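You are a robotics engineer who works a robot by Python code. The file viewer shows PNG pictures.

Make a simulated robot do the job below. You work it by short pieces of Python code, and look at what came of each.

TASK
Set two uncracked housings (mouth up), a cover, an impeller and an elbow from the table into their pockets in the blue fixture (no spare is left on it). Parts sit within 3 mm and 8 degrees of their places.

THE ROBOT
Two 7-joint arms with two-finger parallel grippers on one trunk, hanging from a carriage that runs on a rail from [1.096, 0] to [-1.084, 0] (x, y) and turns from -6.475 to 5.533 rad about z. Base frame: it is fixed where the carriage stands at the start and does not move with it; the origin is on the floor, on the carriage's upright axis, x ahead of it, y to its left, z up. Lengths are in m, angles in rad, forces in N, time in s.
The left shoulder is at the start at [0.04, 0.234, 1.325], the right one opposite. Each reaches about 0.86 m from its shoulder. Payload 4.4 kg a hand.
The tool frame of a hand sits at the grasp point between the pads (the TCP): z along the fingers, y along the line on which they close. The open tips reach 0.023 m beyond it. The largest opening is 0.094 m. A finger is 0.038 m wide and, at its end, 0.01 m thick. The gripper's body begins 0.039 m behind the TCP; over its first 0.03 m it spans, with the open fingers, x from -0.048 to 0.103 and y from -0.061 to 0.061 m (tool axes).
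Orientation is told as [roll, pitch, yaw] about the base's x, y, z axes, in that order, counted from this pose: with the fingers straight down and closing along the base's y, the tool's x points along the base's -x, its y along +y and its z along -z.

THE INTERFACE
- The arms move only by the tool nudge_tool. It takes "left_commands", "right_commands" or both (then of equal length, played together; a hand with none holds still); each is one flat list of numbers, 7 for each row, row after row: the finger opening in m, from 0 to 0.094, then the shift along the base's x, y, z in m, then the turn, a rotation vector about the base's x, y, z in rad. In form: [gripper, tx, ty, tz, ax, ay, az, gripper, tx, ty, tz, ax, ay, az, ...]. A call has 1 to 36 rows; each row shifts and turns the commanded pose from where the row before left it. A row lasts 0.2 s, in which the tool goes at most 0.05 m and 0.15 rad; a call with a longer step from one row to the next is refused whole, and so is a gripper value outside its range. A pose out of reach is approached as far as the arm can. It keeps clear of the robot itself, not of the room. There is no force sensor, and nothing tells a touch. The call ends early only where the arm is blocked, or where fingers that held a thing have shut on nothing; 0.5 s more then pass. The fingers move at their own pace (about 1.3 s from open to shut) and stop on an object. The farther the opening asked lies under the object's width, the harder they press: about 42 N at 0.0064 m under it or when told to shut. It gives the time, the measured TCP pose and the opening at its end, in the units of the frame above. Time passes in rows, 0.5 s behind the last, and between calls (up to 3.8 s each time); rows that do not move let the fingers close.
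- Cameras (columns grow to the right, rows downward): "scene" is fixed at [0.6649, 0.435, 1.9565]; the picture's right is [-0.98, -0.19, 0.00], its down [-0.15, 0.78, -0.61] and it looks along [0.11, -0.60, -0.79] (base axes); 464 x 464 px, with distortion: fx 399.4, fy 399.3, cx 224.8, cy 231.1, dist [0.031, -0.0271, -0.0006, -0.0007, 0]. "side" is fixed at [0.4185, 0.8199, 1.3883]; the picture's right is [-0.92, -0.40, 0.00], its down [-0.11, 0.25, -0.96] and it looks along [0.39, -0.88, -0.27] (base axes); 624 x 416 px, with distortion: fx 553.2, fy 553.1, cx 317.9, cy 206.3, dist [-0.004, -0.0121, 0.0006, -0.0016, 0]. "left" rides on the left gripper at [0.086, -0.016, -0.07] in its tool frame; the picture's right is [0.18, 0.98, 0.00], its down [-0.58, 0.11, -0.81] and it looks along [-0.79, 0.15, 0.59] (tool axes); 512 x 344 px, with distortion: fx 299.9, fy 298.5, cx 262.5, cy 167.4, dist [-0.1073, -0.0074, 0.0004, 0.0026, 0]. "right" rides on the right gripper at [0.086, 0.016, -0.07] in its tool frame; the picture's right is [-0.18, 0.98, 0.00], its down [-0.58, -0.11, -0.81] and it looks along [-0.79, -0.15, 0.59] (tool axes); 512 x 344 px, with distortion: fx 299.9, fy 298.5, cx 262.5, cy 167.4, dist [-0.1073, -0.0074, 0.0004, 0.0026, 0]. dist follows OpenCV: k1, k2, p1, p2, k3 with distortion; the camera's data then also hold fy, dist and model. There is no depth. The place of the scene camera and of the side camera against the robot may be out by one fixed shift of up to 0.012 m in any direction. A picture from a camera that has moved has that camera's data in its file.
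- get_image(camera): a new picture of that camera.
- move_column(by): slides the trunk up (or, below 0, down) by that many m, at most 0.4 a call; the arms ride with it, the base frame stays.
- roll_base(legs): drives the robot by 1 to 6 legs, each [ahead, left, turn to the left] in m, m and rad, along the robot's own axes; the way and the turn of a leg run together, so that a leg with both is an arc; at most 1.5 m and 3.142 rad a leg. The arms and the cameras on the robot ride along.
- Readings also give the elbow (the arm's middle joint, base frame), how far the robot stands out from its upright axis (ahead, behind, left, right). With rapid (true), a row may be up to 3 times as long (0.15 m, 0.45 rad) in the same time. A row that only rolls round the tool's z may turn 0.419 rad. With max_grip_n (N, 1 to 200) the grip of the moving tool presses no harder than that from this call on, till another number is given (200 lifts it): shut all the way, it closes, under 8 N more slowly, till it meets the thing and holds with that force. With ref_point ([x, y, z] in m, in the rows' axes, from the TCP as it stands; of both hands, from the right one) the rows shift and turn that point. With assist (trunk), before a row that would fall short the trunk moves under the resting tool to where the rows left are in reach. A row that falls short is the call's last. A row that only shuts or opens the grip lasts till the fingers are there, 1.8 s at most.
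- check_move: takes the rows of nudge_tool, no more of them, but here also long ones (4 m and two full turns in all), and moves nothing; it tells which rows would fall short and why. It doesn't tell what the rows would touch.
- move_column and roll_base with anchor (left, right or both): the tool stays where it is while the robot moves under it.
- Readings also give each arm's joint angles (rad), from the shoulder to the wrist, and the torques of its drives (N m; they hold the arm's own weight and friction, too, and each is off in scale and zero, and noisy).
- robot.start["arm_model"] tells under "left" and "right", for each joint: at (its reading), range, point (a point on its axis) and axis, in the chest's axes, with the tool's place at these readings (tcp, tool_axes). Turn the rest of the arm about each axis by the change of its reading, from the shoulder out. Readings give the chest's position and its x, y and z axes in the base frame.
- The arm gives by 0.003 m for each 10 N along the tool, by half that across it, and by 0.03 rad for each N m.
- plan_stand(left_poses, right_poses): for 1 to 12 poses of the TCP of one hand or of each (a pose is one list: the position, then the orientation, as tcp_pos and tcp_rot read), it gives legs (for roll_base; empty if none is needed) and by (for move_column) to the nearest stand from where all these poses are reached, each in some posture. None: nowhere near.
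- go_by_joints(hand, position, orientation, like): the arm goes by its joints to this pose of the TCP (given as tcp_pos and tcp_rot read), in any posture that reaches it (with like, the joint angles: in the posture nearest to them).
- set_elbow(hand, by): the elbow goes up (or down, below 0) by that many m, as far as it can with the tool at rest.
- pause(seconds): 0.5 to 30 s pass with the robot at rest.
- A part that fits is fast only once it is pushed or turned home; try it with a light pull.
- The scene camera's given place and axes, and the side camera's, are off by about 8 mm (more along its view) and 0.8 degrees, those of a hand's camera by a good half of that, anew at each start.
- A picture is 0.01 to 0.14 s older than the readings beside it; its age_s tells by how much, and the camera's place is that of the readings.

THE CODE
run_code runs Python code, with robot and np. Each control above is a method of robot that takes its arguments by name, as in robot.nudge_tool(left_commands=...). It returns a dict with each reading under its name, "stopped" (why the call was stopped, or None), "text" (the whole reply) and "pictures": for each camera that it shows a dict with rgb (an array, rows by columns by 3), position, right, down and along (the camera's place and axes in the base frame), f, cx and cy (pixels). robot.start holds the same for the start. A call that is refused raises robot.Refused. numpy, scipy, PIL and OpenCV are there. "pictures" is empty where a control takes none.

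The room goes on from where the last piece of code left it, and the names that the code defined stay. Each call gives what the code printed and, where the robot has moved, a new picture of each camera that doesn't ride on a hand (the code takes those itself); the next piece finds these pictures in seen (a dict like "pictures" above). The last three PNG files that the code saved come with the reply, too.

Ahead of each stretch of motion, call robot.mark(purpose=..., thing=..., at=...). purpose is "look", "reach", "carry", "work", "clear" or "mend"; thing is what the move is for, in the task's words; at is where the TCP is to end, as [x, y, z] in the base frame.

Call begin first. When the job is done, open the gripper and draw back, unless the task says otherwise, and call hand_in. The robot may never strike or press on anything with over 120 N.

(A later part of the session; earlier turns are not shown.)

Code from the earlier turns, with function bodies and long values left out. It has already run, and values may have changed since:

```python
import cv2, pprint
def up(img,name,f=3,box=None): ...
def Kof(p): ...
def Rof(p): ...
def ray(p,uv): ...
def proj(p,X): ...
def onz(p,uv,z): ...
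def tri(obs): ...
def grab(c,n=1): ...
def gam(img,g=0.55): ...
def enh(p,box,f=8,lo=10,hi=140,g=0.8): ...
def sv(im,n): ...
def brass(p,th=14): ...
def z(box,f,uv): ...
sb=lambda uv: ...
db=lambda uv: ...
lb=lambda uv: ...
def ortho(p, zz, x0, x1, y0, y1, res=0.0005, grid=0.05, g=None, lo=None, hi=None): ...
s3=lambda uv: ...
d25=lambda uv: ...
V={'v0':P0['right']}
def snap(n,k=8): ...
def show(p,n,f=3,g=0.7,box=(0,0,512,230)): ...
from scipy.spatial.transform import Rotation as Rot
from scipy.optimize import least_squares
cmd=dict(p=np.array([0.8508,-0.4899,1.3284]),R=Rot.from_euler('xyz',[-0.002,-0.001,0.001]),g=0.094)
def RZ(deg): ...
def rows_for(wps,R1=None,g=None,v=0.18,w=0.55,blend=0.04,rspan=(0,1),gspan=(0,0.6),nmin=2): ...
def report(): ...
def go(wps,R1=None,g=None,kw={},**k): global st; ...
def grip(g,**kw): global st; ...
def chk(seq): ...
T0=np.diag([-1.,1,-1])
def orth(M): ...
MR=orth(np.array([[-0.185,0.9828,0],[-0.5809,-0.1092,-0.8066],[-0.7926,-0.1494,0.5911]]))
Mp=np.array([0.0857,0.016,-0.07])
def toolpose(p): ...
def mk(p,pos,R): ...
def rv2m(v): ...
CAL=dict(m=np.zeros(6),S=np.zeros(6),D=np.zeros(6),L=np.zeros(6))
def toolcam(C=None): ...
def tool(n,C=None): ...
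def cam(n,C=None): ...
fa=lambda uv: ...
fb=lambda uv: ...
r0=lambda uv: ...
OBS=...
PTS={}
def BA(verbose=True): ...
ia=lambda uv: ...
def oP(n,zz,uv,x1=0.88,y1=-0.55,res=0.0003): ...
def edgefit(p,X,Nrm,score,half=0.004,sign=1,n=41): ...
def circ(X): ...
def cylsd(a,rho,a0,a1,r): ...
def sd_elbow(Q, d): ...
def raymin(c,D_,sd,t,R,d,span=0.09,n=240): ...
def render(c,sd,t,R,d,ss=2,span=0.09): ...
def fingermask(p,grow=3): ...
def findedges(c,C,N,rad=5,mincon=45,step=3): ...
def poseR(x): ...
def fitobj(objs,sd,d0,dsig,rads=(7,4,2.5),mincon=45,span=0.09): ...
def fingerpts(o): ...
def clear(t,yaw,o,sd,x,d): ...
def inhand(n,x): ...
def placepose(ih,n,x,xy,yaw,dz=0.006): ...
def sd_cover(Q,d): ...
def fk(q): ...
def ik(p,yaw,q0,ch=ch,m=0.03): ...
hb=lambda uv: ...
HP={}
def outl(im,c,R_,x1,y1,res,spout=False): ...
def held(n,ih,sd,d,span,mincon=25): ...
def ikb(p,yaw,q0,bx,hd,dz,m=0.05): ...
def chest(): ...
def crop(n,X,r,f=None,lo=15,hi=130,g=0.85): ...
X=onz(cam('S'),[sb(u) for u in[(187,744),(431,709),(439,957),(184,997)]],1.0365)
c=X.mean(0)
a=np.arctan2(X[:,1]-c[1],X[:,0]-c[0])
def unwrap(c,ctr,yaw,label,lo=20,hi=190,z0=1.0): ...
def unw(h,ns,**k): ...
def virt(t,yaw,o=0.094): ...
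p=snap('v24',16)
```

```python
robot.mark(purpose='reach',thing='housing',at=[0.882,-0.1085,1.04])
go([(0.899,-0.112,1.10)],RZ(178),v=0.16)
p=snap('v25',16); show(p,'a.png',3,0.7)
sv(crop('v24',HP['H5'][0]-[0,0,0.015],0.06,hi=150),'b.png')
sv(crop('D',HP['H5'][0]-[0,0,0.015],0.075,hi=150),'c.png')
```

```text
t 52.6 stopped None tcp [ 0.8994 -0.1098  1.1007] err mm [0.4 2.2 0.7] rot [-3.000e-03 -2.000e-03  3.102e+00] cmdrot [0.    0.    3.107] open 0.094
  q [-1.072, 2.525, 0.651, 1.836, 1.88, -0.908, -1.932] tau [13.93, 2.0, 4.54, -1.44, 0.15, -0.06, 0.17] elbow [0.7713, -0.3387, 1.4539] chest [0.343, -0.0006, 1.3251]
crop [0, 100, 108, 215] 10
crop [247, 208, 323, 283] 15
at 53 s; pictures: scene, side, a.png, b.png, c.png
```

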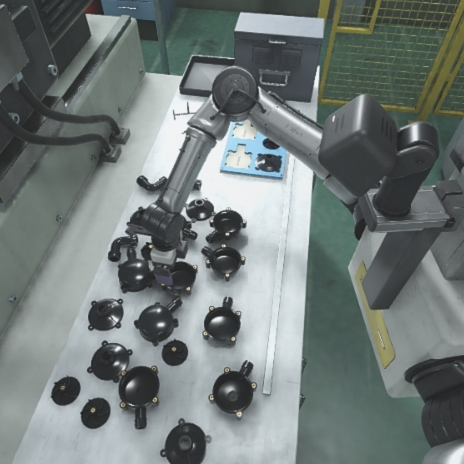

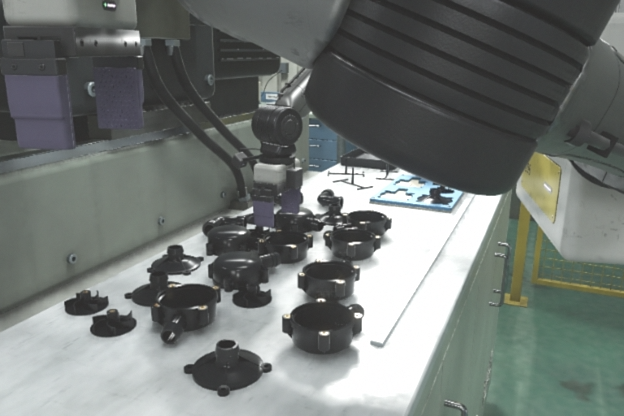

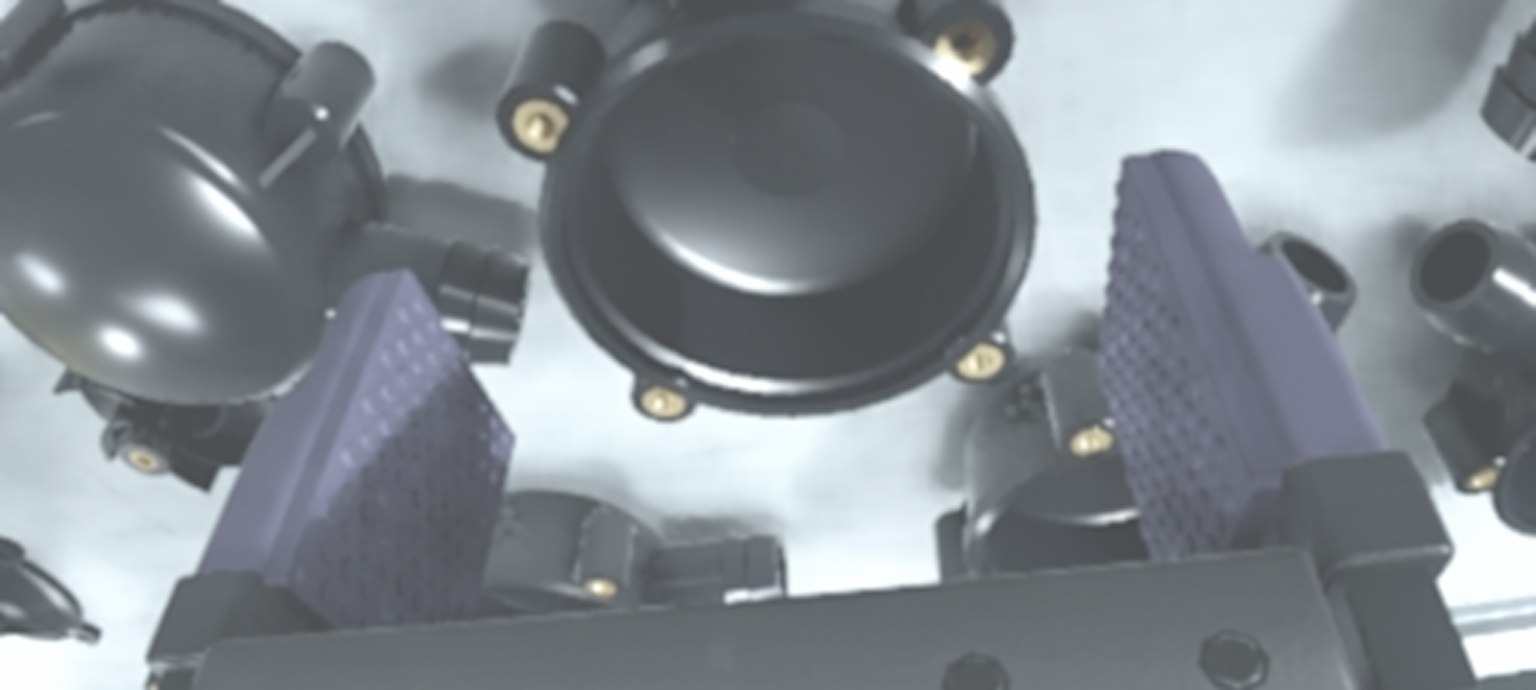

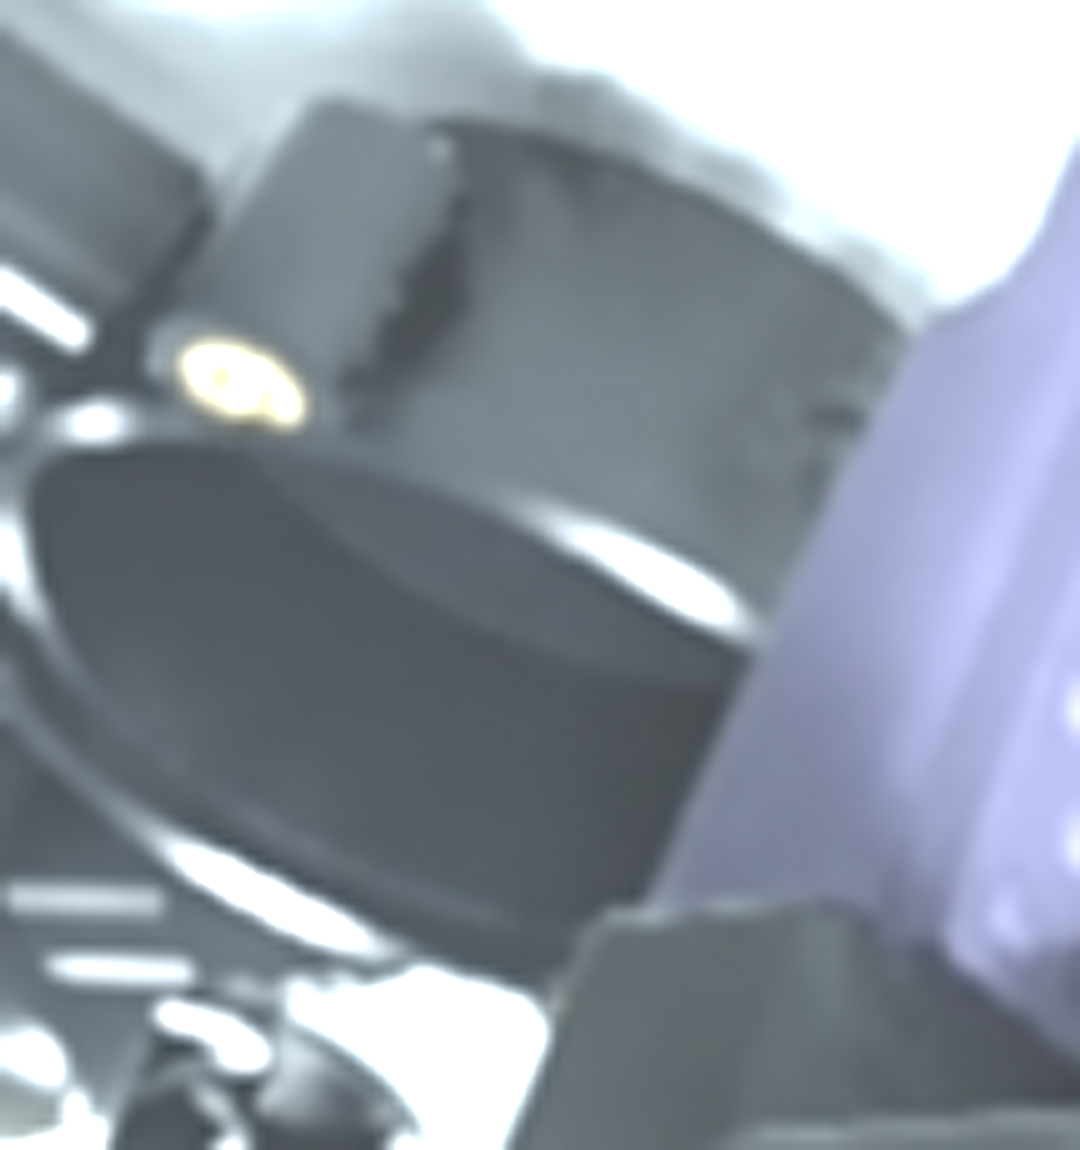

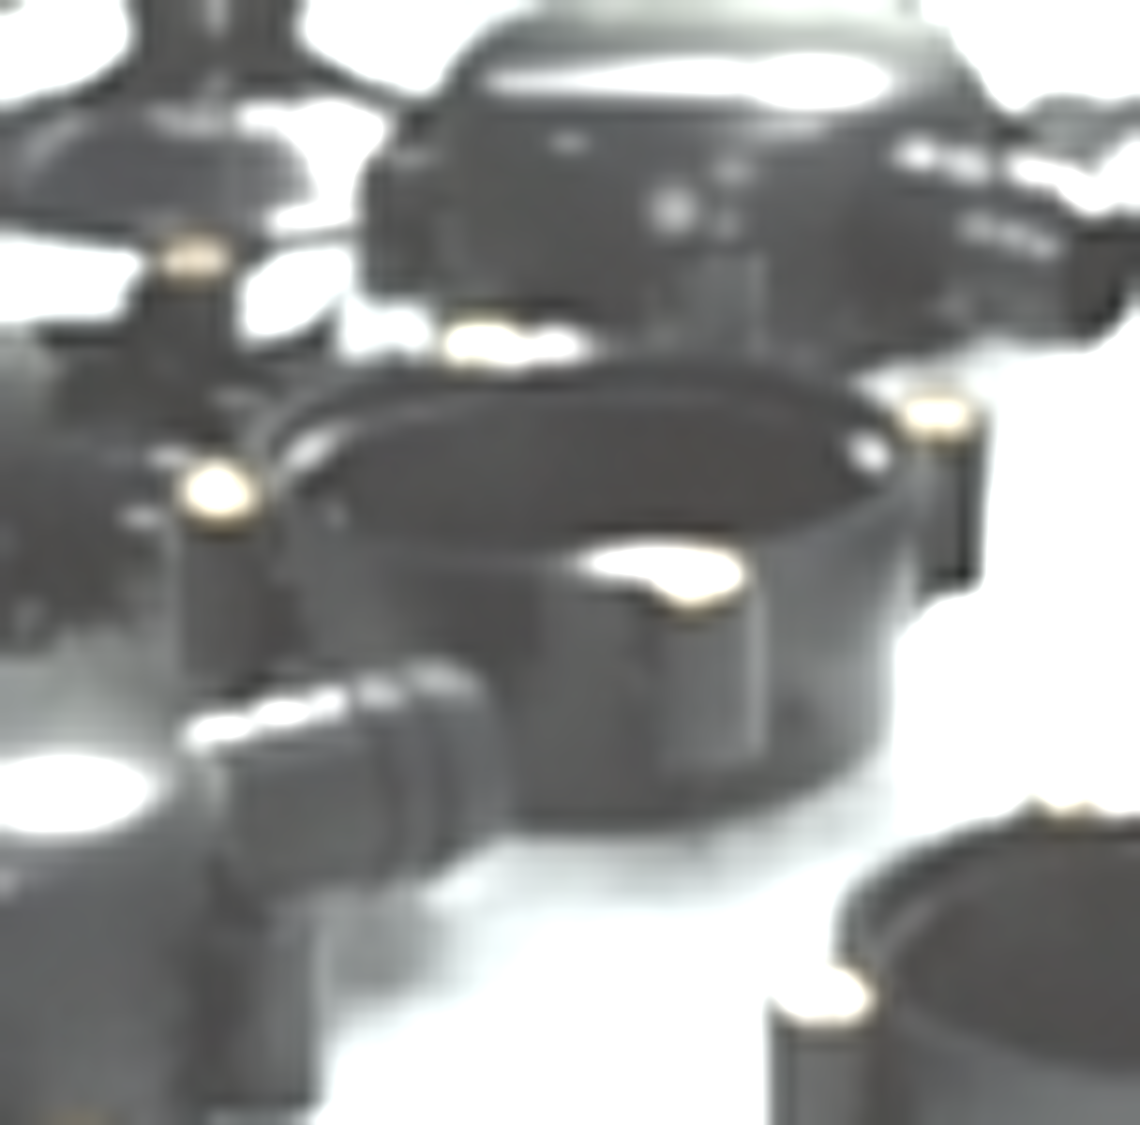

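```python
def bcen(n,uv,r=13):
    p=V[n]; f=p['f32']; x0,y0=int(round(uv[0])),int(round(uv[1])); ya,xa=max(y0-r,0),max(x0-r,0); w=f[ya:y0+r+1,xa:x0+r+1]
    w=cv2.resize(w,None,fx=6,fy=6,interpolation=cv2.INTER_CUBIC); s=w[...,0]-0.62*w[...,2]; bg=np.percentile(s,30); yl=w[...,0]-w[...,2]
    pk=np.median(s[yl>0.6*yl.max()]); m=((s>(bg+pk)/2)&(yl>0.15*yl.max())).astype(np.uint8)
    cs,_=cv2.findContours(m,cv2.RETR_EXTERNAL,cv2.CHAIN_APPROX_NONE); h=cv2.convexHull(max(cs,key=len)); M=cv2.moments(h)
    c=(xa+(M['m10']/M['m00']+.5)/6-.5,ya+(M['m01']/M['m00']+.5)/6-.5); return c if np.hypot(c[0]-uv[0],c[1]-uv[1])<2 else tuple(uv)
d5=lambda uv:z((247,208),15,uv)
# order: +45,+135,-135,-45 from the spout
OBS.update(
 h5a=dict(v25=bcen('v25',s3((540,126))),S=hb((331,1241)),D=d5((217,490))),
 h5b=dict(v25=bcen('v25',s3((663,402))),S=hb((583,1287)),D=d5((693,578))),
 h5c=dict(v25=bcen('v25',s3((980,361))),S=hb((650,1072)),D=d5((937,413))),
 h5d=dict(v25=s3((965,48)),S=hb((407,1028)),D=d5((482,343)),v24=bcen('v24',s3((71,414)))),
 h4a=dict(v23=bcen('v23',s3((776,433))),v24=bcen('v24',s3((801,532))),v25=bcen('v25',s3((1483,477))),S=hb((972,742))),
 h4b=dict(v23=bcen('v23',s3((974,276))),v24=bcen('v24',s3((1056,544))),S=hb((1140,618))),
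 h4c=dict(v23=bcen('v23',s3((717,88))),v22=bcen('v22',s3((670,560))),v15=s3((897,518))),
 h4d=dict(v23=bcen('v23',s3((541,309))),v24=bcen('v24',s3((833,343))),S=hb((818,607))),
 h3a=dict(v23=bcen('v23',s3((761,526))),v24=bcen('v24',s3((665,573))),S=hb((938,857))),
 h3d=dict(v25=bcen('v25',s3((1091,440))),S=hb((778,1015))),
 imp3=dict(S=sb((592,552)),D=db((670,572)),v25=s3((143,459))))
OBS['h2a']['v25']=bcen('v25',s3((600,587)))
OBS['s2'].update(v15=s3((309,341)),v18=s3((300,495))); OBS['s1'].update(v18=s3((1077,328)),v20=s3((1108,434)),v21=s3((1035,178)))
BA([k for k in OBS if k[:2] in('h4','h5','s1','s2')])
def hpose(X,y0):
    X=np.array(X); c=X.mean(0); a=np.arctan2(X[:,1]-c[1],X[:,0]-c[0]); return c,np.degrees(np.angle(np.exp(4j*(a-np.radians(y0+45))).sum())/4)+y0
for k,y0 in(('5',0),('4',52)): HP['H'+k]=hpose([PTS['h'+k+a] for a in'abcd'],y0); print(HP['H'+k],[np.linalg.norm(PTS['h'+k+a]-HP['H'+k][0]).round(4) for a in'abcd'])
rim=[s3(u) for u in[(539,215),(555,285),(590,335),(720,408),(800,415),(870,405),(930,380),(1020,290),(1037,210),(1025,145)]]
for zz in(1.034,1.036,1.038): print(zz,circ(onz(cam('v25'),rim,zz))[0])
def sd_house(Q,d):
    Rr,H,rb,rl,hb_,rs,zs,Ls=d; x=Q[...,0];y=Q[...,1];zz=Q[...,2]; r=np.hypot(x,y)   # origin at rim top
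    s=np.minimum(cylsd(zz,r,-0.005,0,Rr),cylsd(zz,r,-H,0,Rr-0.0015))
    s=np.minimum(s,cylsd(zz,np.hypot(abs(x)-rl*.70711,abs(y)-rl*.70711),-hb_,0,rb))
    return np.minimum(s,cylsd(x,np.hypot(y,zz+zs),0.03,Ls,rs))
dH=np.array([.0428,.03,.007,.0487,.02,.0125,.019,.083])
sgh=[.001,.001,.0005,.01,.01,.01]
xh,dH=fitobj([dict(x=[*HP['H5'][0],0,0,np.radians(HP['H5'][1])],sig=sgh,cams=[cam('v25')]),dict(x=[*HP['H4'][0],0,0,np.radians(HP['H4'][1])],sig=sgh,cams=[cam('v23'),cam('v24')]),
   dict(x=[0.909,0.027,1.0,np.pi,0,np.radians(-121)],sig=[.005,.005,.001,.005,.005,.1],cams=[cam('v25'),cam('S')])],sd_house,dH,[.001,.002,.001,.0003,.002,.001,.002,.002],rads=(6,4,2.5),mincon=30,span=0.1)
for zt_ in(1.037,1.043): print(clear(np.r_[HP['H5'][0][:2],zt_],HP['H5'][1],0.094,sd_house,xh[0],dH),clear(np.r_[HP['H5'][0][:2],zt_],HP['H5'][1],0.094,sd_house,xh[2],dH))
print(tool('v25')[0]-cmd['p'])
```

```text
m [-0.6  3.4 -4.3  0.2  2.9  5.4] +- [0.4 0.2 0.6 1.4 1.1 0.8]
S [-11.7  -0.   10.4  -4.8  -3.   -8.1] +- [4.  2.1 3.8 2.8 3.2 2.4]
D [-2.5 -1.7 11.1  3.3 -8.8  7. ] +- [2.7 2.3 3.3 2.6 1.8 3. ]
L [-1.   0.6 -0.5 -0.7 -2.1  1.5] +- [2.  2.  2.2 3.4 3.2 3.3]
v0 [-0.1 -0.1 -0.2 -0.1  0.7  0.2] +- [0.4 0.4 0.4 0.9 0.9 0.9]
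v1 [ 0.1  0.2  0.3  0.6 -0.5 -0.1] +- [0.4 0.4 0.4 0.9 0.9 0.9]
v15 [ 0.2 -0.1  0.6 -0.1 -0.7 -0.2] +- [0.4 0.3 0.4 1.  1.  1. ]
v18 [ 0.3  0.5  0.2  0.3 -0.1 -0. ] +- [0.3 0.4 0.3 1.  1.  1. ]
v2 [-0.3 -0.  -0.3 -0.1  0.3  0.1] +- [0.4 0.3 0.4 1.  1.  1. ]
v20 [-0.3 -0.1 -0.1 -0.1  0.   0.2] +- [0.3 0.4 0.3 1.  1.  1. ]
v21 [ 0.  0.  0.  0. -0. -0.] +- [0.3 0.3 0.4 1.  1.  1. ]
v22 [-0.3 -0.  -0.1 -0.1  0.2  0.3] +- [0.4 0.4 0.4 1.  1.  1. ]
v23 [ 0.4  0.2  0.3  0.3 -0.2 -0. ] +- [0.3 0.4 0.4 1.  1.  1. ]
v24 [-0.1 -0.4 -0.3  0.  -0.3  0.5] +- [0.3 0.3 0.3 1.  1.  1. ]
v25 [ 0.3 -0.  -0.2 -0.2 -0.2 -0.2] +- [0.4 0.4 0.4 1.  1.  0.9]
v3 [ 0.  -0.3 -0.1 -0.1  0.1 -0.1] +- [0.4 0.3 0.4 1.  1.  1. ]
v5 [ 0.1  0.   0.4 -0.4  0.1  0.3] +- [0.3 0.3 0.4 1.  0.9 0.9]
v6 [ 0.2  0.3  0.1  0.2 -0.1  0.2] +- [0.3 0.3 0.3 1.  1.  0.9]
v7 [-0.3 -0.2 -1.   0.1  0.2 -0.1] +- [0.3 0.3 0.4 1.  1.  1. ]
v9 [-0.1 -0.  -0.  -0.1  0.2 -0.2] +- [0.3 0.4 0.3 0.9 1.  1. ]
fg [-0.87  0.6   0.16] [[0.5, -1.3], [-0.6, -0.1], [0.1, 0.4], [0.4, -1.1], [0.1, 1.1], [-0.5, 0.3], [-0.2, -0.1], [0.4, 0.5], [-0.3, 0.4]] [-0.5  0.7 -0.  -0.7 -0.2]
s1 [ 0.6432 -0.5681  1.0148] [0.3 0.5 0.8] {'S': [-0.1, 0.1], 'D': [-0.2, -0.1], 'v0': [-0.4, -0.4], 'v18': [-0.2, 0.3], 'v20': [0.2, -0.1], 'v21': [-0.0, 0.0]}
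vane [ 1.018  -0.3968  1.0158] [1.4 0.4 1.6] {'v1': [1.1, 0.4], 'v2': [0.4, 0.2], 'v3': [-0.6, -0.3]}
s2 [ 0.8469 -0.5672  1.0144] [0.4 0.4 0.7] {'v0': [-0.1, -0.2], 'v15': [-0.5, 0.2], 'v18': [0.2, 0.1], 'v9': [0.1, -0.2]}
h5a [ 0.9165 -0.0738  1.039 ] [0.5 0.5 1. ] {'S': [-0.2, -0.2], 'D': [0.1, 0.1], 'v25': [-0.0, 0.0]}
h5b [ 0.8468 -0.0715  1.0386] [0.7 0.5 0.9] {'S': [-0.1, 0.0], 'D': [0.1, -0.0], 'v25': [-0.0, -0.0]}
h5c [ 0.8446 -0.1411  1.0387] [0.7 0.4 0.9] {'S': [-0.2, -0.1], 'D': [-0.1, 0.3], 'v25': [0.0, 0.1]}
h5d [ 0.9137 -0.143   1.0384] [0.4 0.4 0.8] {'S': [0.0, 0.1], 'D': [-0.0, 0.2], 'v24': [0.1, 0.3], 'v25': [0.1, -0.1]}
h4a [ 0.7759 -0.2697  1.0386] [0.4 0.4 0.7] {'S': [0.3, -0.0], 'v23': [-0.1, 0.0], 'v24': [-0.0, -0.1], 'v25': [-0.0, 0.1]}
h4b [ 0.734  -0.3255  1.0386] [0.5 0.5 0.8] {'S': [0.4, -0.2], 'v23': [-0.0, 0.1], 'v24': [0.0, -0.1]}
h4c [ 0.7897 -0.3668  1.0379] [0.4 0.7 1. ] {'v15': [0.2, 0.3], 'v22': [0.4, -0.1], 'v23': [-0.2, -0.1]}
h4d [ 0.8315 -0.3117  1.0387] [0.4 0.4 0.8] {'S': [-0.1, 0.0], 'v23': [0.1, 0.2], 'v24': [0.1, -0.1]}
(array([ 0.88038865, -0.107361  ,  1.03868159]), np.float64(-1.8855333602292452)) [np.float64(0.0493), np.float64(0.0491), np.float64(0.0492), np.float64(0.0488)]
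(array([ 0.7827785 , -0.31843389,  1.03844981]), np.float64(53.09556487611448)) [np.float64(0.0492), np.float64(0.0493), np.float64(0.0488), np.float64(0.0492)]
1.034 [ 0.87755622 -0.10688279  0.0471888 ]
1.036 [ 0.87907805 -0.10724933  0.04651305]
1.038 [ 0.88059989 -0.10761588  0.04583729]
pose [ 0.8805 -0.1074  1.0388] [-0.  -0.2 -1.9]
pose [ 0.7826 -0.3186  1.0386] [ 0.1 -0.3 52.9]
pose [0.9091 0.0269 0.9994] [ 1.799e+02 -1.000e-01 -1.231e+02]
dims [45.5 27.6  7.2 48.7 23.5 12.  22.2 81.8] med res px 0.1687032929791248
0.0014650666154140887 0.002138096204181915
0.0014655505480255376 0.002134175742208723
[ 0.00049046  0.00232173 -0.00054473]
at 53 s; pictures: fit.png
```

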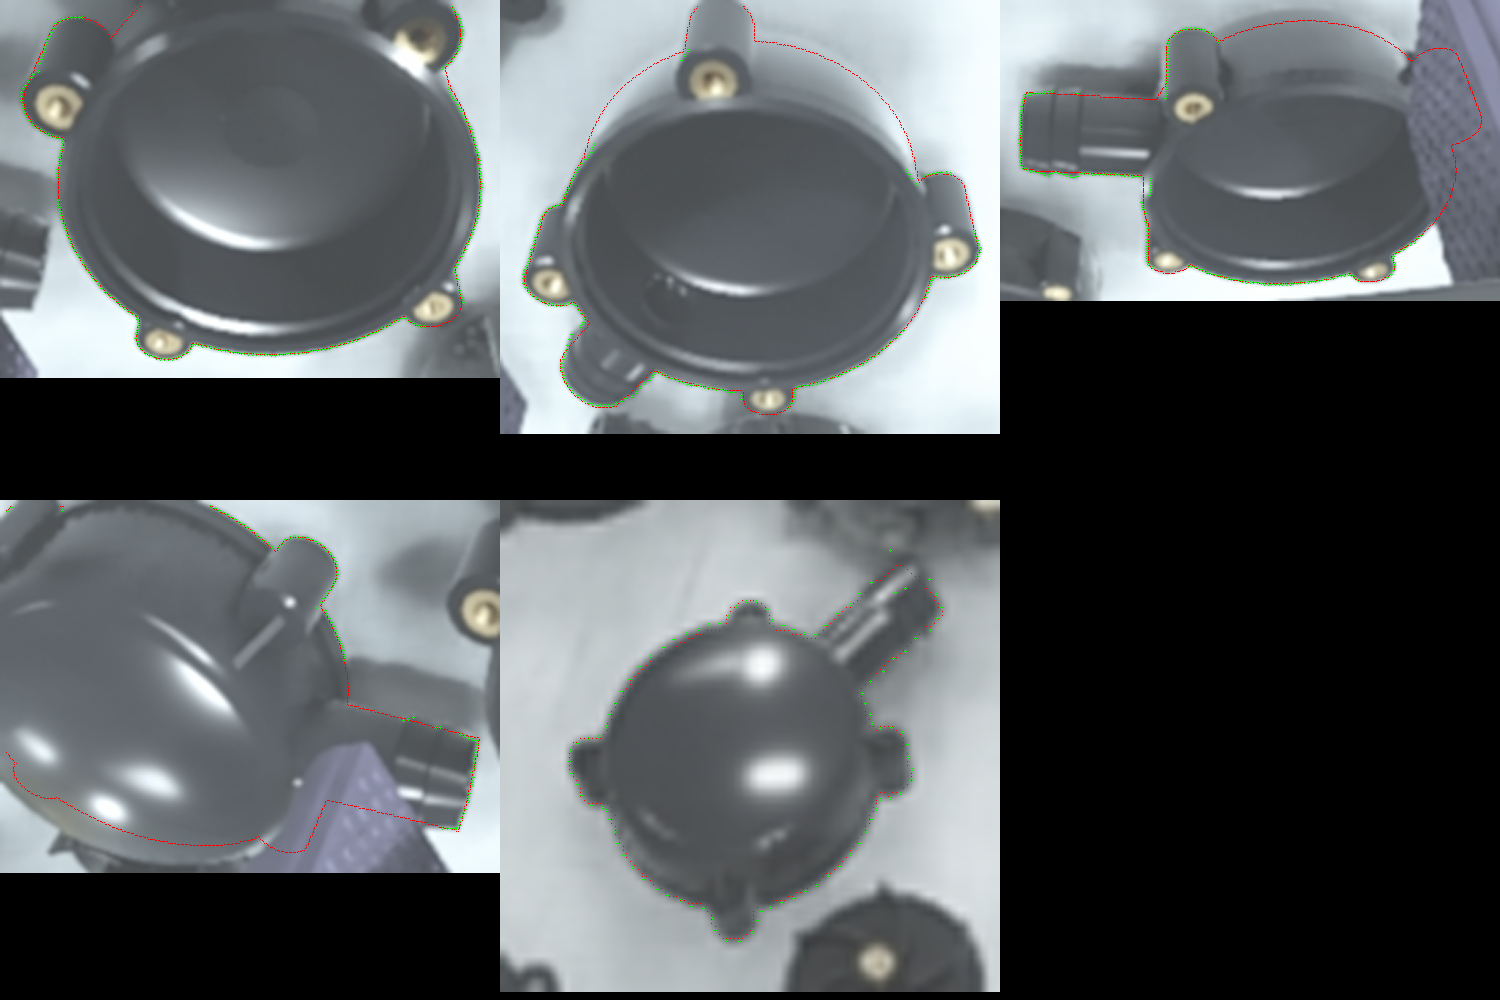

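```python
H5=xh[0].copy(); H5[3:5]=0; H4=xh[1].copy(); H4[3:5]=0
print('inner',circ(onz(cam('v25'),[s3(u) for u in[(575,215),(600,295),(680,360),(790,380),(890,362),(965,300),(998,205)]],1.037))[0])
off=np.array([0.0003,0.0016,-0.0001])
tgt=H5[:3]+poseR(H5)@[0,-0.0397,0.005]; print(tgt)
chk([(tgt+[0,0,0.035],178.2),(tgt,178.2)])
robot.mark(purpose='reach',thing='housing',at=tgt.tolist())
go([tgt-off+[0,0,0.038],tgt-off],RZ(np.degrees(H5[5])+180.2),g=0.036,v=0.05,blend=0.02,nmin=11)
p=snap('v26'); show(p,'a.png',3,0.7); print(tool('v26')[0]-tgt)
```

```text
inner [ 0.88317093 -0.10764651  0.03874584]
[ 0.87921182 -0.14705576  1.04376748]
every row is in reach
t 55.1 stopped None tcp [ 0.8795 -0.1478  1.0435] err mm [ 0.6  0.9 -0.4] rot [-3.00e-03 -3.00e-03  3.11e+00] cmdrot [0.    0.    3.112] open 0.0364
  q [-1.134, 2.466, 0.567, 1.894, 1.735, -0.799, -1.887] tau [13.59, 3.33, 4.48, -0.9, 0.12, -0.02, 0.05] elbow [0.7716, -0.3595, 1.431] chest [0.3429, -0.0006, 1.3251]
[ 0.00097389 -0.00104778 -0.00062232]
at 55 s; pictures: scene, side, a.png
```

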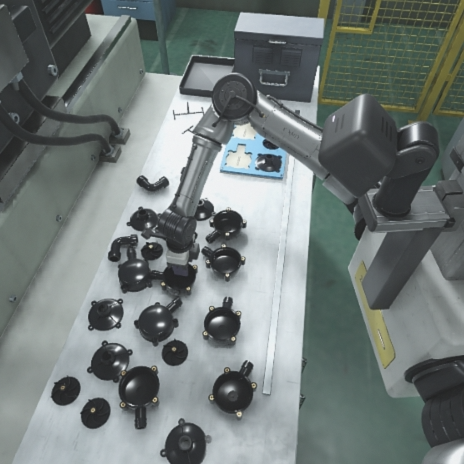

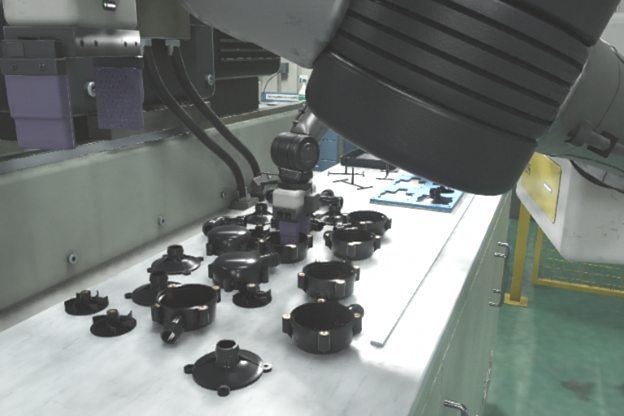

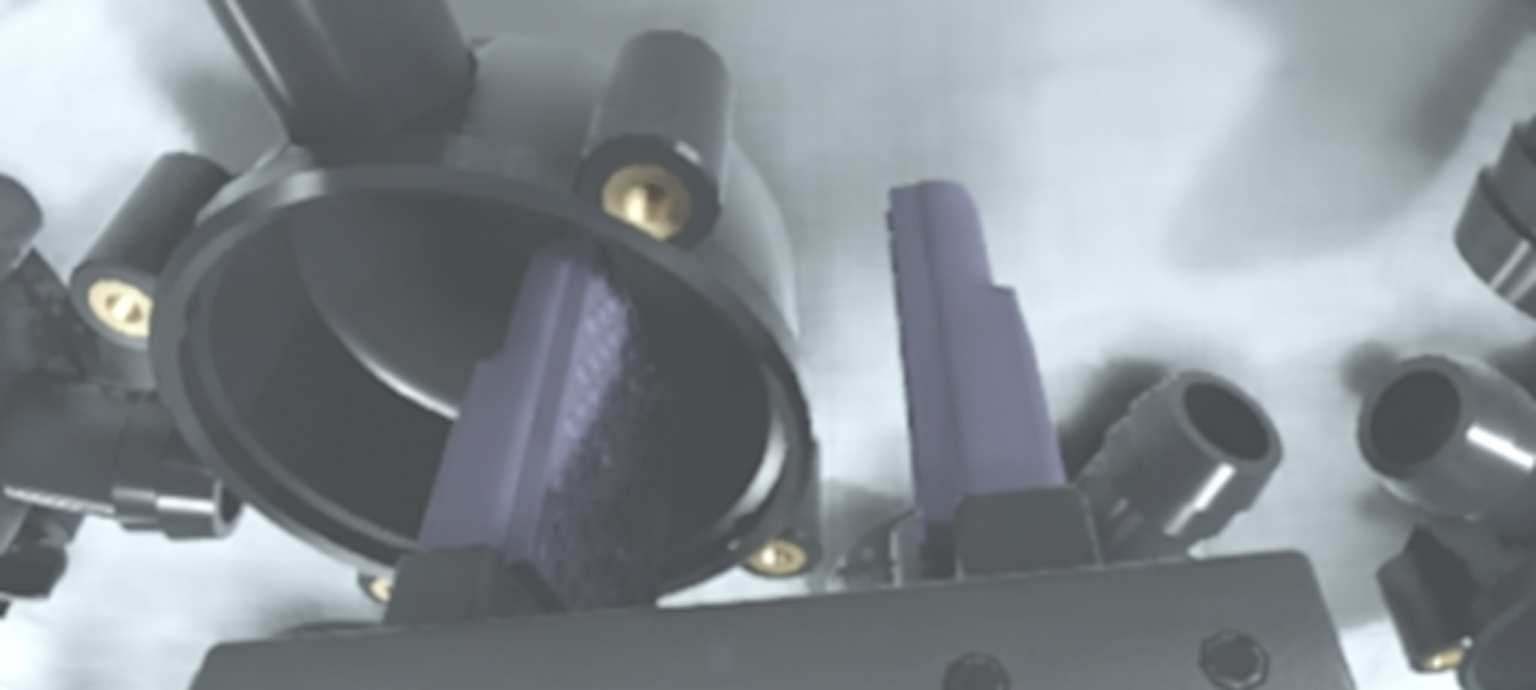

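```python
grip(0.0,max_grip_n=38)
p=snap('v27'); show(p,'a.png',3,0.7)
BL=0.0491*0.70711*np.array([[1,1,0],[-1,1,0],[-1,-1,0],[1,-1,0]])
def hfit(n,x0,idx=(0,1,2,3),rs=22):
    c=cam(n); x0=np.array(x0); uv0=proj(c,x0[:3]+BL@poseR(x0).T); f=V[n]['f32']; yl=cv2.GaussianBlur(f[...,0]-f[...,2],(0,0),1.0)
    m=cv2.morphologyEx((yl>12).astype(np.uint8),cv2.MORPH_CLOSE,np.ones((5,5),np.uint8)); nn,l,s_,ce=cv2.connectedComponentsWithStats(m); ce=ce[1:][s_[1:,4]>8]
    ii=[];uv=[]
    for i in idx:
        j=np.argmin(np.linalg.norm(ce-uv0[i],axis=1))
        if np.linalg.norm(ce[j]-uv0[i])<25: ii.append(i); uv.append(bcen(n,ce[j],rs))
    uv=np.array(uv); so=least_squares(lambda x:np.r_[(proj(c,x[:3]+BL[ii]@poseR(x).T)-uv).ravel()/0.4,(x-x0)/np.array([.004,.004,.004,.1,.1,.1])],x0,x_scale=0.001)
    print(n,ii,uv.round(1).tolist(),'res',np.abs(so.fun[:-6]).max().round(1)*0.4,'pose',so.x[:3].round(4),np.degrees(so.x[3:]).round(1)); return so.x
hfit('v26',H5,(0,2,3)); H5g=hfit('v27',H5)
```

```text
t 56.1 stopped None tcp [ 0.8801 -0.1471  1.0455] err mm [1.2 1.6 1.6] rot [-8.000e-03 -3.000e-03  3.111e+00] cmdrot [0.    0.    3.112] open 0.01
  q [-1.134, 2.463, 0.569, 1.894, 1.737, -0.798, -1.892] tau [12.4, 2.27, 3.85, -0.49, 0.13, -0.26, 0.06] elbow [0.77, -0.3627, 1.4301] chest [0.3431, -0.0006, 1.3252]
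v26 [0, 2, 3] [[40.1, 102.1], [259.1, 185.6], [212.4, 68.1]] res 0.0 pose [ 0.8807 -0.1076  1.0383] [-1.7 -0.8 -1. ]
v27 [0, 1, 2, 3] [[43.5, 98.5], [133.6, 194.7], [257.5, 185.6], [218.9, 65.3]] res 1.1199999999999999 pose [ 0.8804 -0.1072  1.0385] [-0.2  0.7 -2.5]
at 56 s; pictures: scene, side, a.png
```

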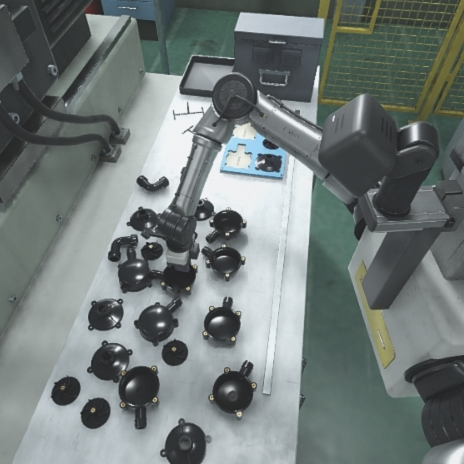

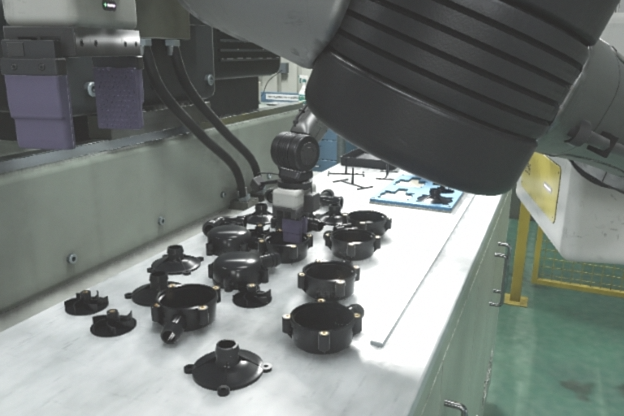

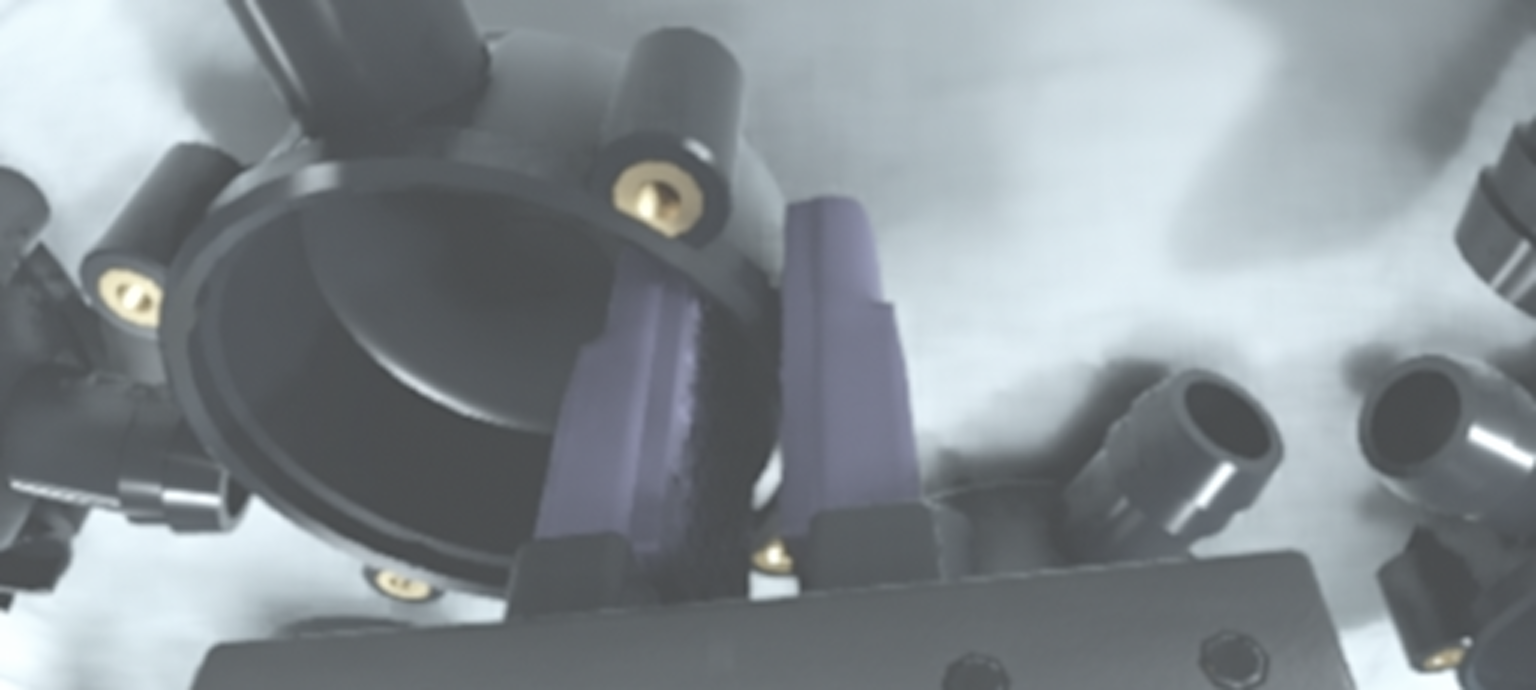

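```python
robot.mark(purpose='carry',thing='housing',at=[0.7585,-0.783,1.05])
go([cmd['p']+[0,0,0.08],(0.835,-0.35,1.122)],RZ(115),v=0.13,blend=0.035,rspan=(0.2,1))
p=snap('v28'); show(p,'a.png',3,0.7)
def carry(n,ih):
    t,R=tool(n); return np.r_[t+R@ih[0],Rot.from_matrix(R@ih[1]).as_euler('xyz')]
ihH=inhand('v27',H5g); x=hfit('v28',carry('v28',ihH),(0,1,3))
xx,_=fitobj([dict(x=x,sig=[.002,.002,.002,.05,.05,.05],cams=[cam('v28')])],sd_house,dH,[.0002,.002,.0002,.0002,.001,.0005,.001,.001],rads=(6,3),mincon=30,span=0.1); H5m=xx[0]
def fixedcam(n,k=16):
    g=grab({'D':'side','S':'scene'}[n],k); c=cam(n); c['f32']=g['f32']; c['rgb']=g['rgb']; return c
D5=fixedcam('D'); sv(crop(D5,H5m[:3]-[0,0,0.015],0.085,hi=170),'b.png')
```

```text
t 59.6 stopped None tcp [ 0.8364 -0.3499  1.1208] err mm [ 1.4  0.1 -1.2] rot [-0.003  0.     2.003] cmdrot [0.    0.    2.007] open 0.0101
  q [-0.456, 1.95, 0.077, 2.047, 1.712, -1.061, -1.213] tau [6.62, 14.22, 5.13, -1.04, 0.05, -0.09, -0.02] elbow [0.6127, -0.5293, 1.4418] chest [0.343, -0.0006, 1.3258]
v28 [0, 1, 3] [[46.0, 96.6], [133.8, 192.3], [219.0, 64.9]] res 0.0 pose [ 0.8722 -0.3316  1.1129] [ -0.9   0.1 -65.8]
pose [ 0.8721 -0.3329  1.1146] [ -2.8  -0.2 -65.4]
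dims [45.6 32.2  7.1 48.7 22.1 11.9 22.1 81.8] med res px 0.1688100001929139
crop [295, 147, 369, 220] 15
at 60 s; pictures: scene, side, a.png, fit.png, b.png
```

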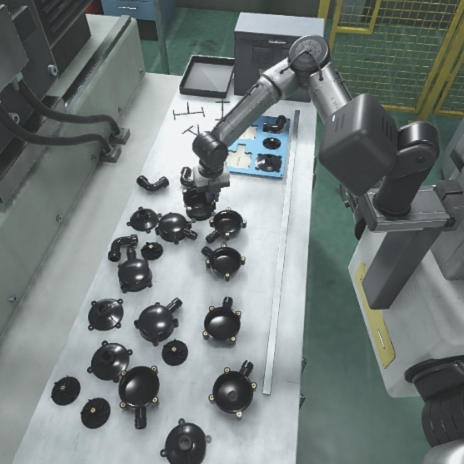

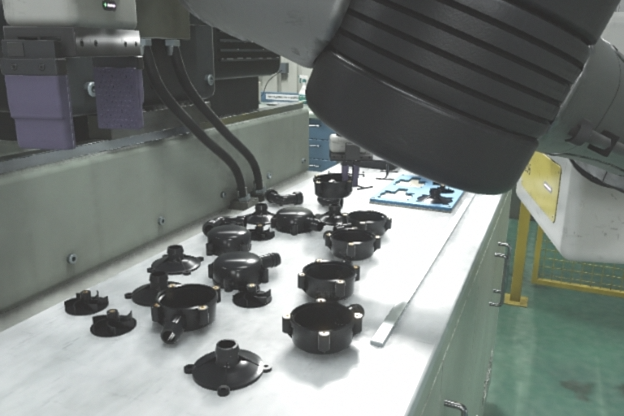

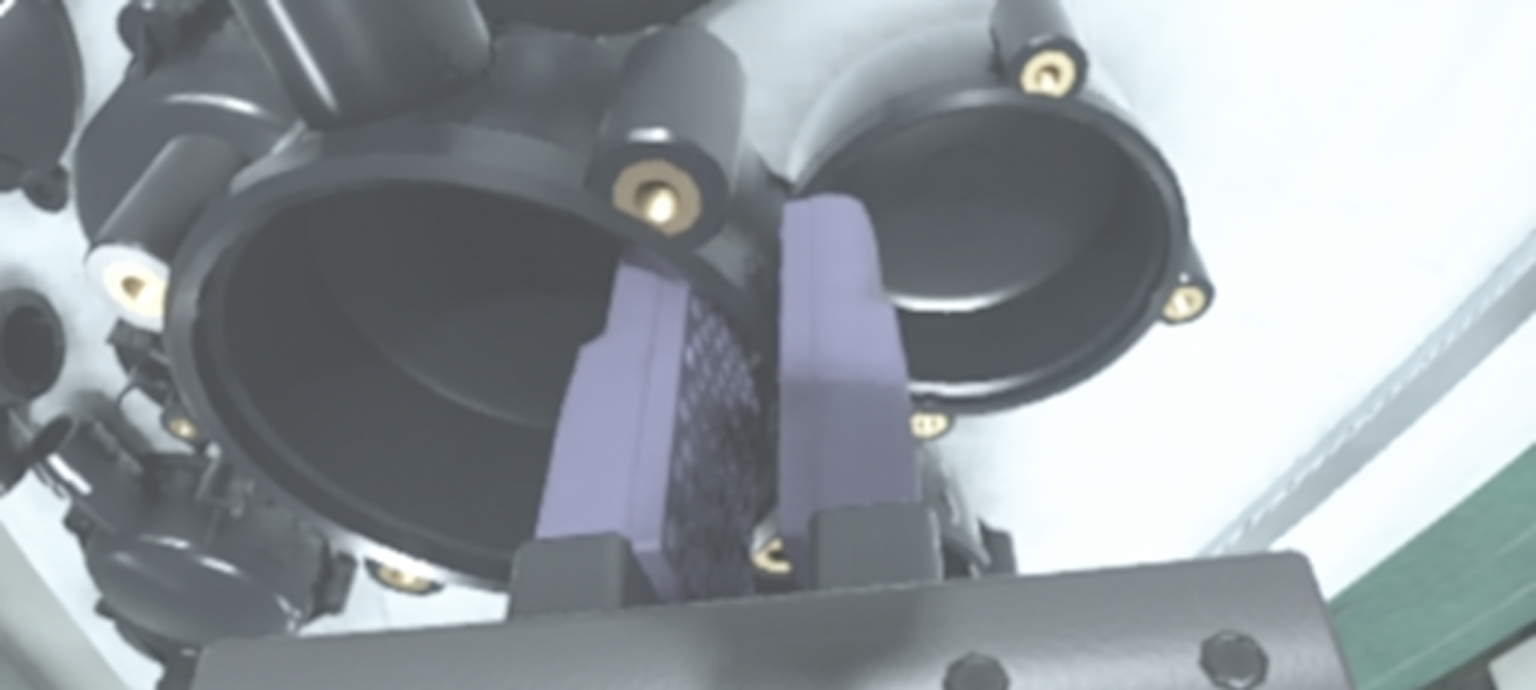

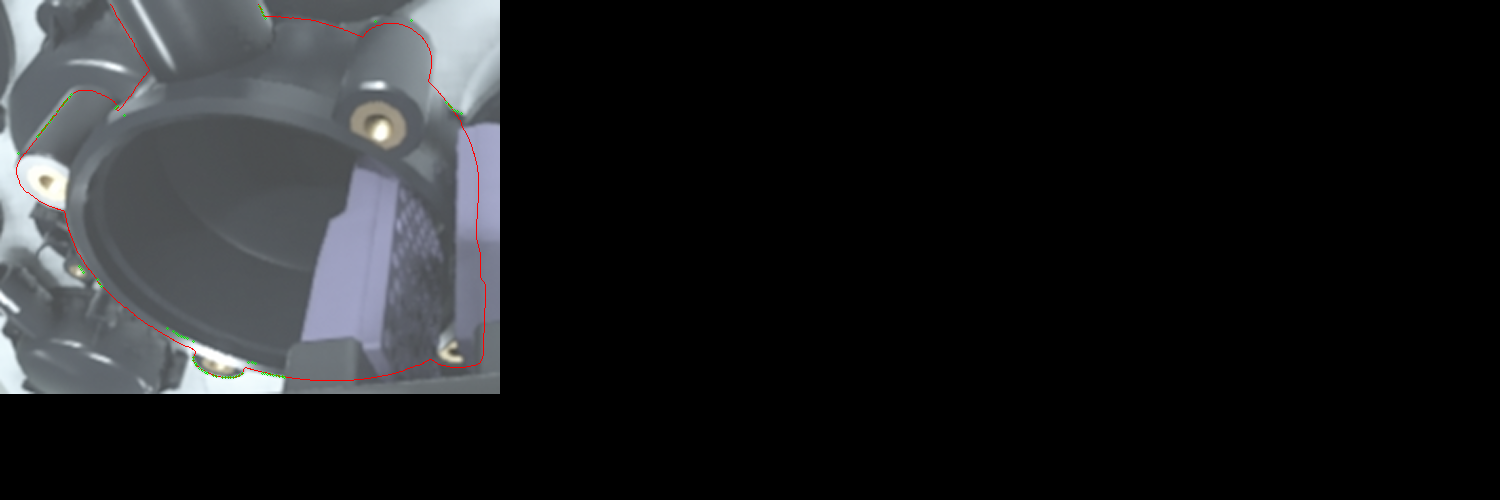

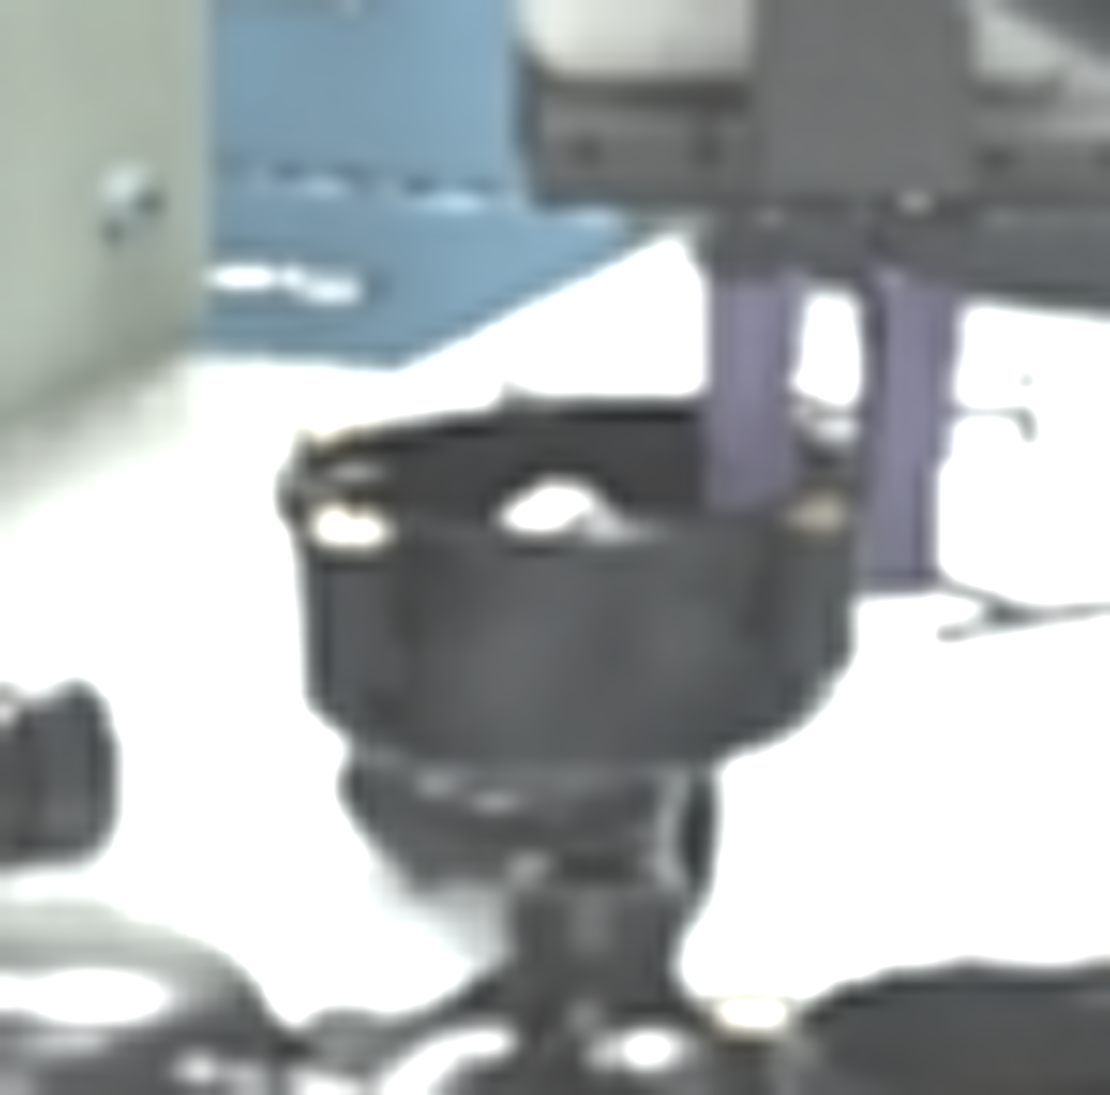

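```python
H5m[3]=np.radians(-2.5); ihH=inhand('v28',H5m)
def toolfor(ih,ctr,yaw):
    R=RZ(yaw).as_matrix()@ih[1].T; return np.array(ctr)-R@ih[0],R
pH_far=np.array([0.7985,-0.7834,1.0386+0.006]); pH_near=np.array([0.7985,-0.6251,1.0386+0.006])
q,Rn=toolfor(ihH,pH_far,-90.1); t,R=tool('v28'); Rc=Rot.from_matrix(Rn@R.T)*cmd['R']; print(q,Rc.as_euler('xyz',degrees=True),t-cmd['p'])
off=np.array([0.0005,0.0003,-0.0003])
chk([(q+[0,0,0.07],Rc),(q,Rc)])
robot.mark(purpose='carry',thing='housing',at=q.tolist())
go([q-off+[0,0,0.068],q-off+[0,0,0.02]],Rc,v=0.16,blend=0.03,rspan=(0,0.85))
p=snap('v29'); show(p,'a.png',3,0.7)
im=ortho(cam('v29'),1.013,0.62,0.88,-0.88,-0.55,0.0003,0.02,1.0); sv(outl(outl(im,pH_far,0.046,0.88,-0.55,0.0003),pH_near,0.046,0.88,-0.55,0.0003),'b.png')
dH=np.array([45.5,32,7.1,48.7,22.5,11.9,22.1,81.8])*1e-3
x=hfit('v29',carry('v29',ihH),(0,1,3))
xx,_=fitobj([dict(x=carry('v29',ihH),sig=[.002,.002,.002,.05,.05,.05],cams=[cam('v29')])],sd_house,dH,[.0002,.002,.0002,.0002,.001,.0005,.001,.001],rads=(6,3),mincon=30,span=0.1)
```

```text
[ 0.7587081  -0.78424488  1.0488712 ] [-2.50124195 -0.15890371 90.32706749] [ 0.00148726 -0.00016136 -0.00140755]
every row is in reach
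t 63.4 stopped None tcp [ 0.7578 -0.7848  1.0684] err mm [-0.4 -0.3 -0.8] rot [-4.600e-02 -1.000e-03  1.576e+00] cmdrot [-0.044 -0.003  1.577] open 0.0101
  q [0.372, 1.735, -1.124, 0.927, 2.232, -1.073, -2.258] tau [1.38, 26.47, 3.39, -3.99, 0.16, 0.06, 0.16] elbow [0.5325, -0.5795, 1.3613] chest [0.3436, 0.0011, 1.324]
v29 [0, 1, 3] [[45.5, 95.3], [133.4, 192.2], [218.8, 64.8]] res 0.0 pose [ 0.7983 -0.7833  1.0632] [  0.8   0.5 -90.3]
pose [ 0.7973 -0.784   1.0644] [ -0.3   0.1 -90.4]
dims [45.5 32.3  7.2 48.8 22.8 11.9 21.9 81.8] med res px 0.09721078732347109
at 63 s; pictures: scene, side, a.png, b.png, fit.png
```

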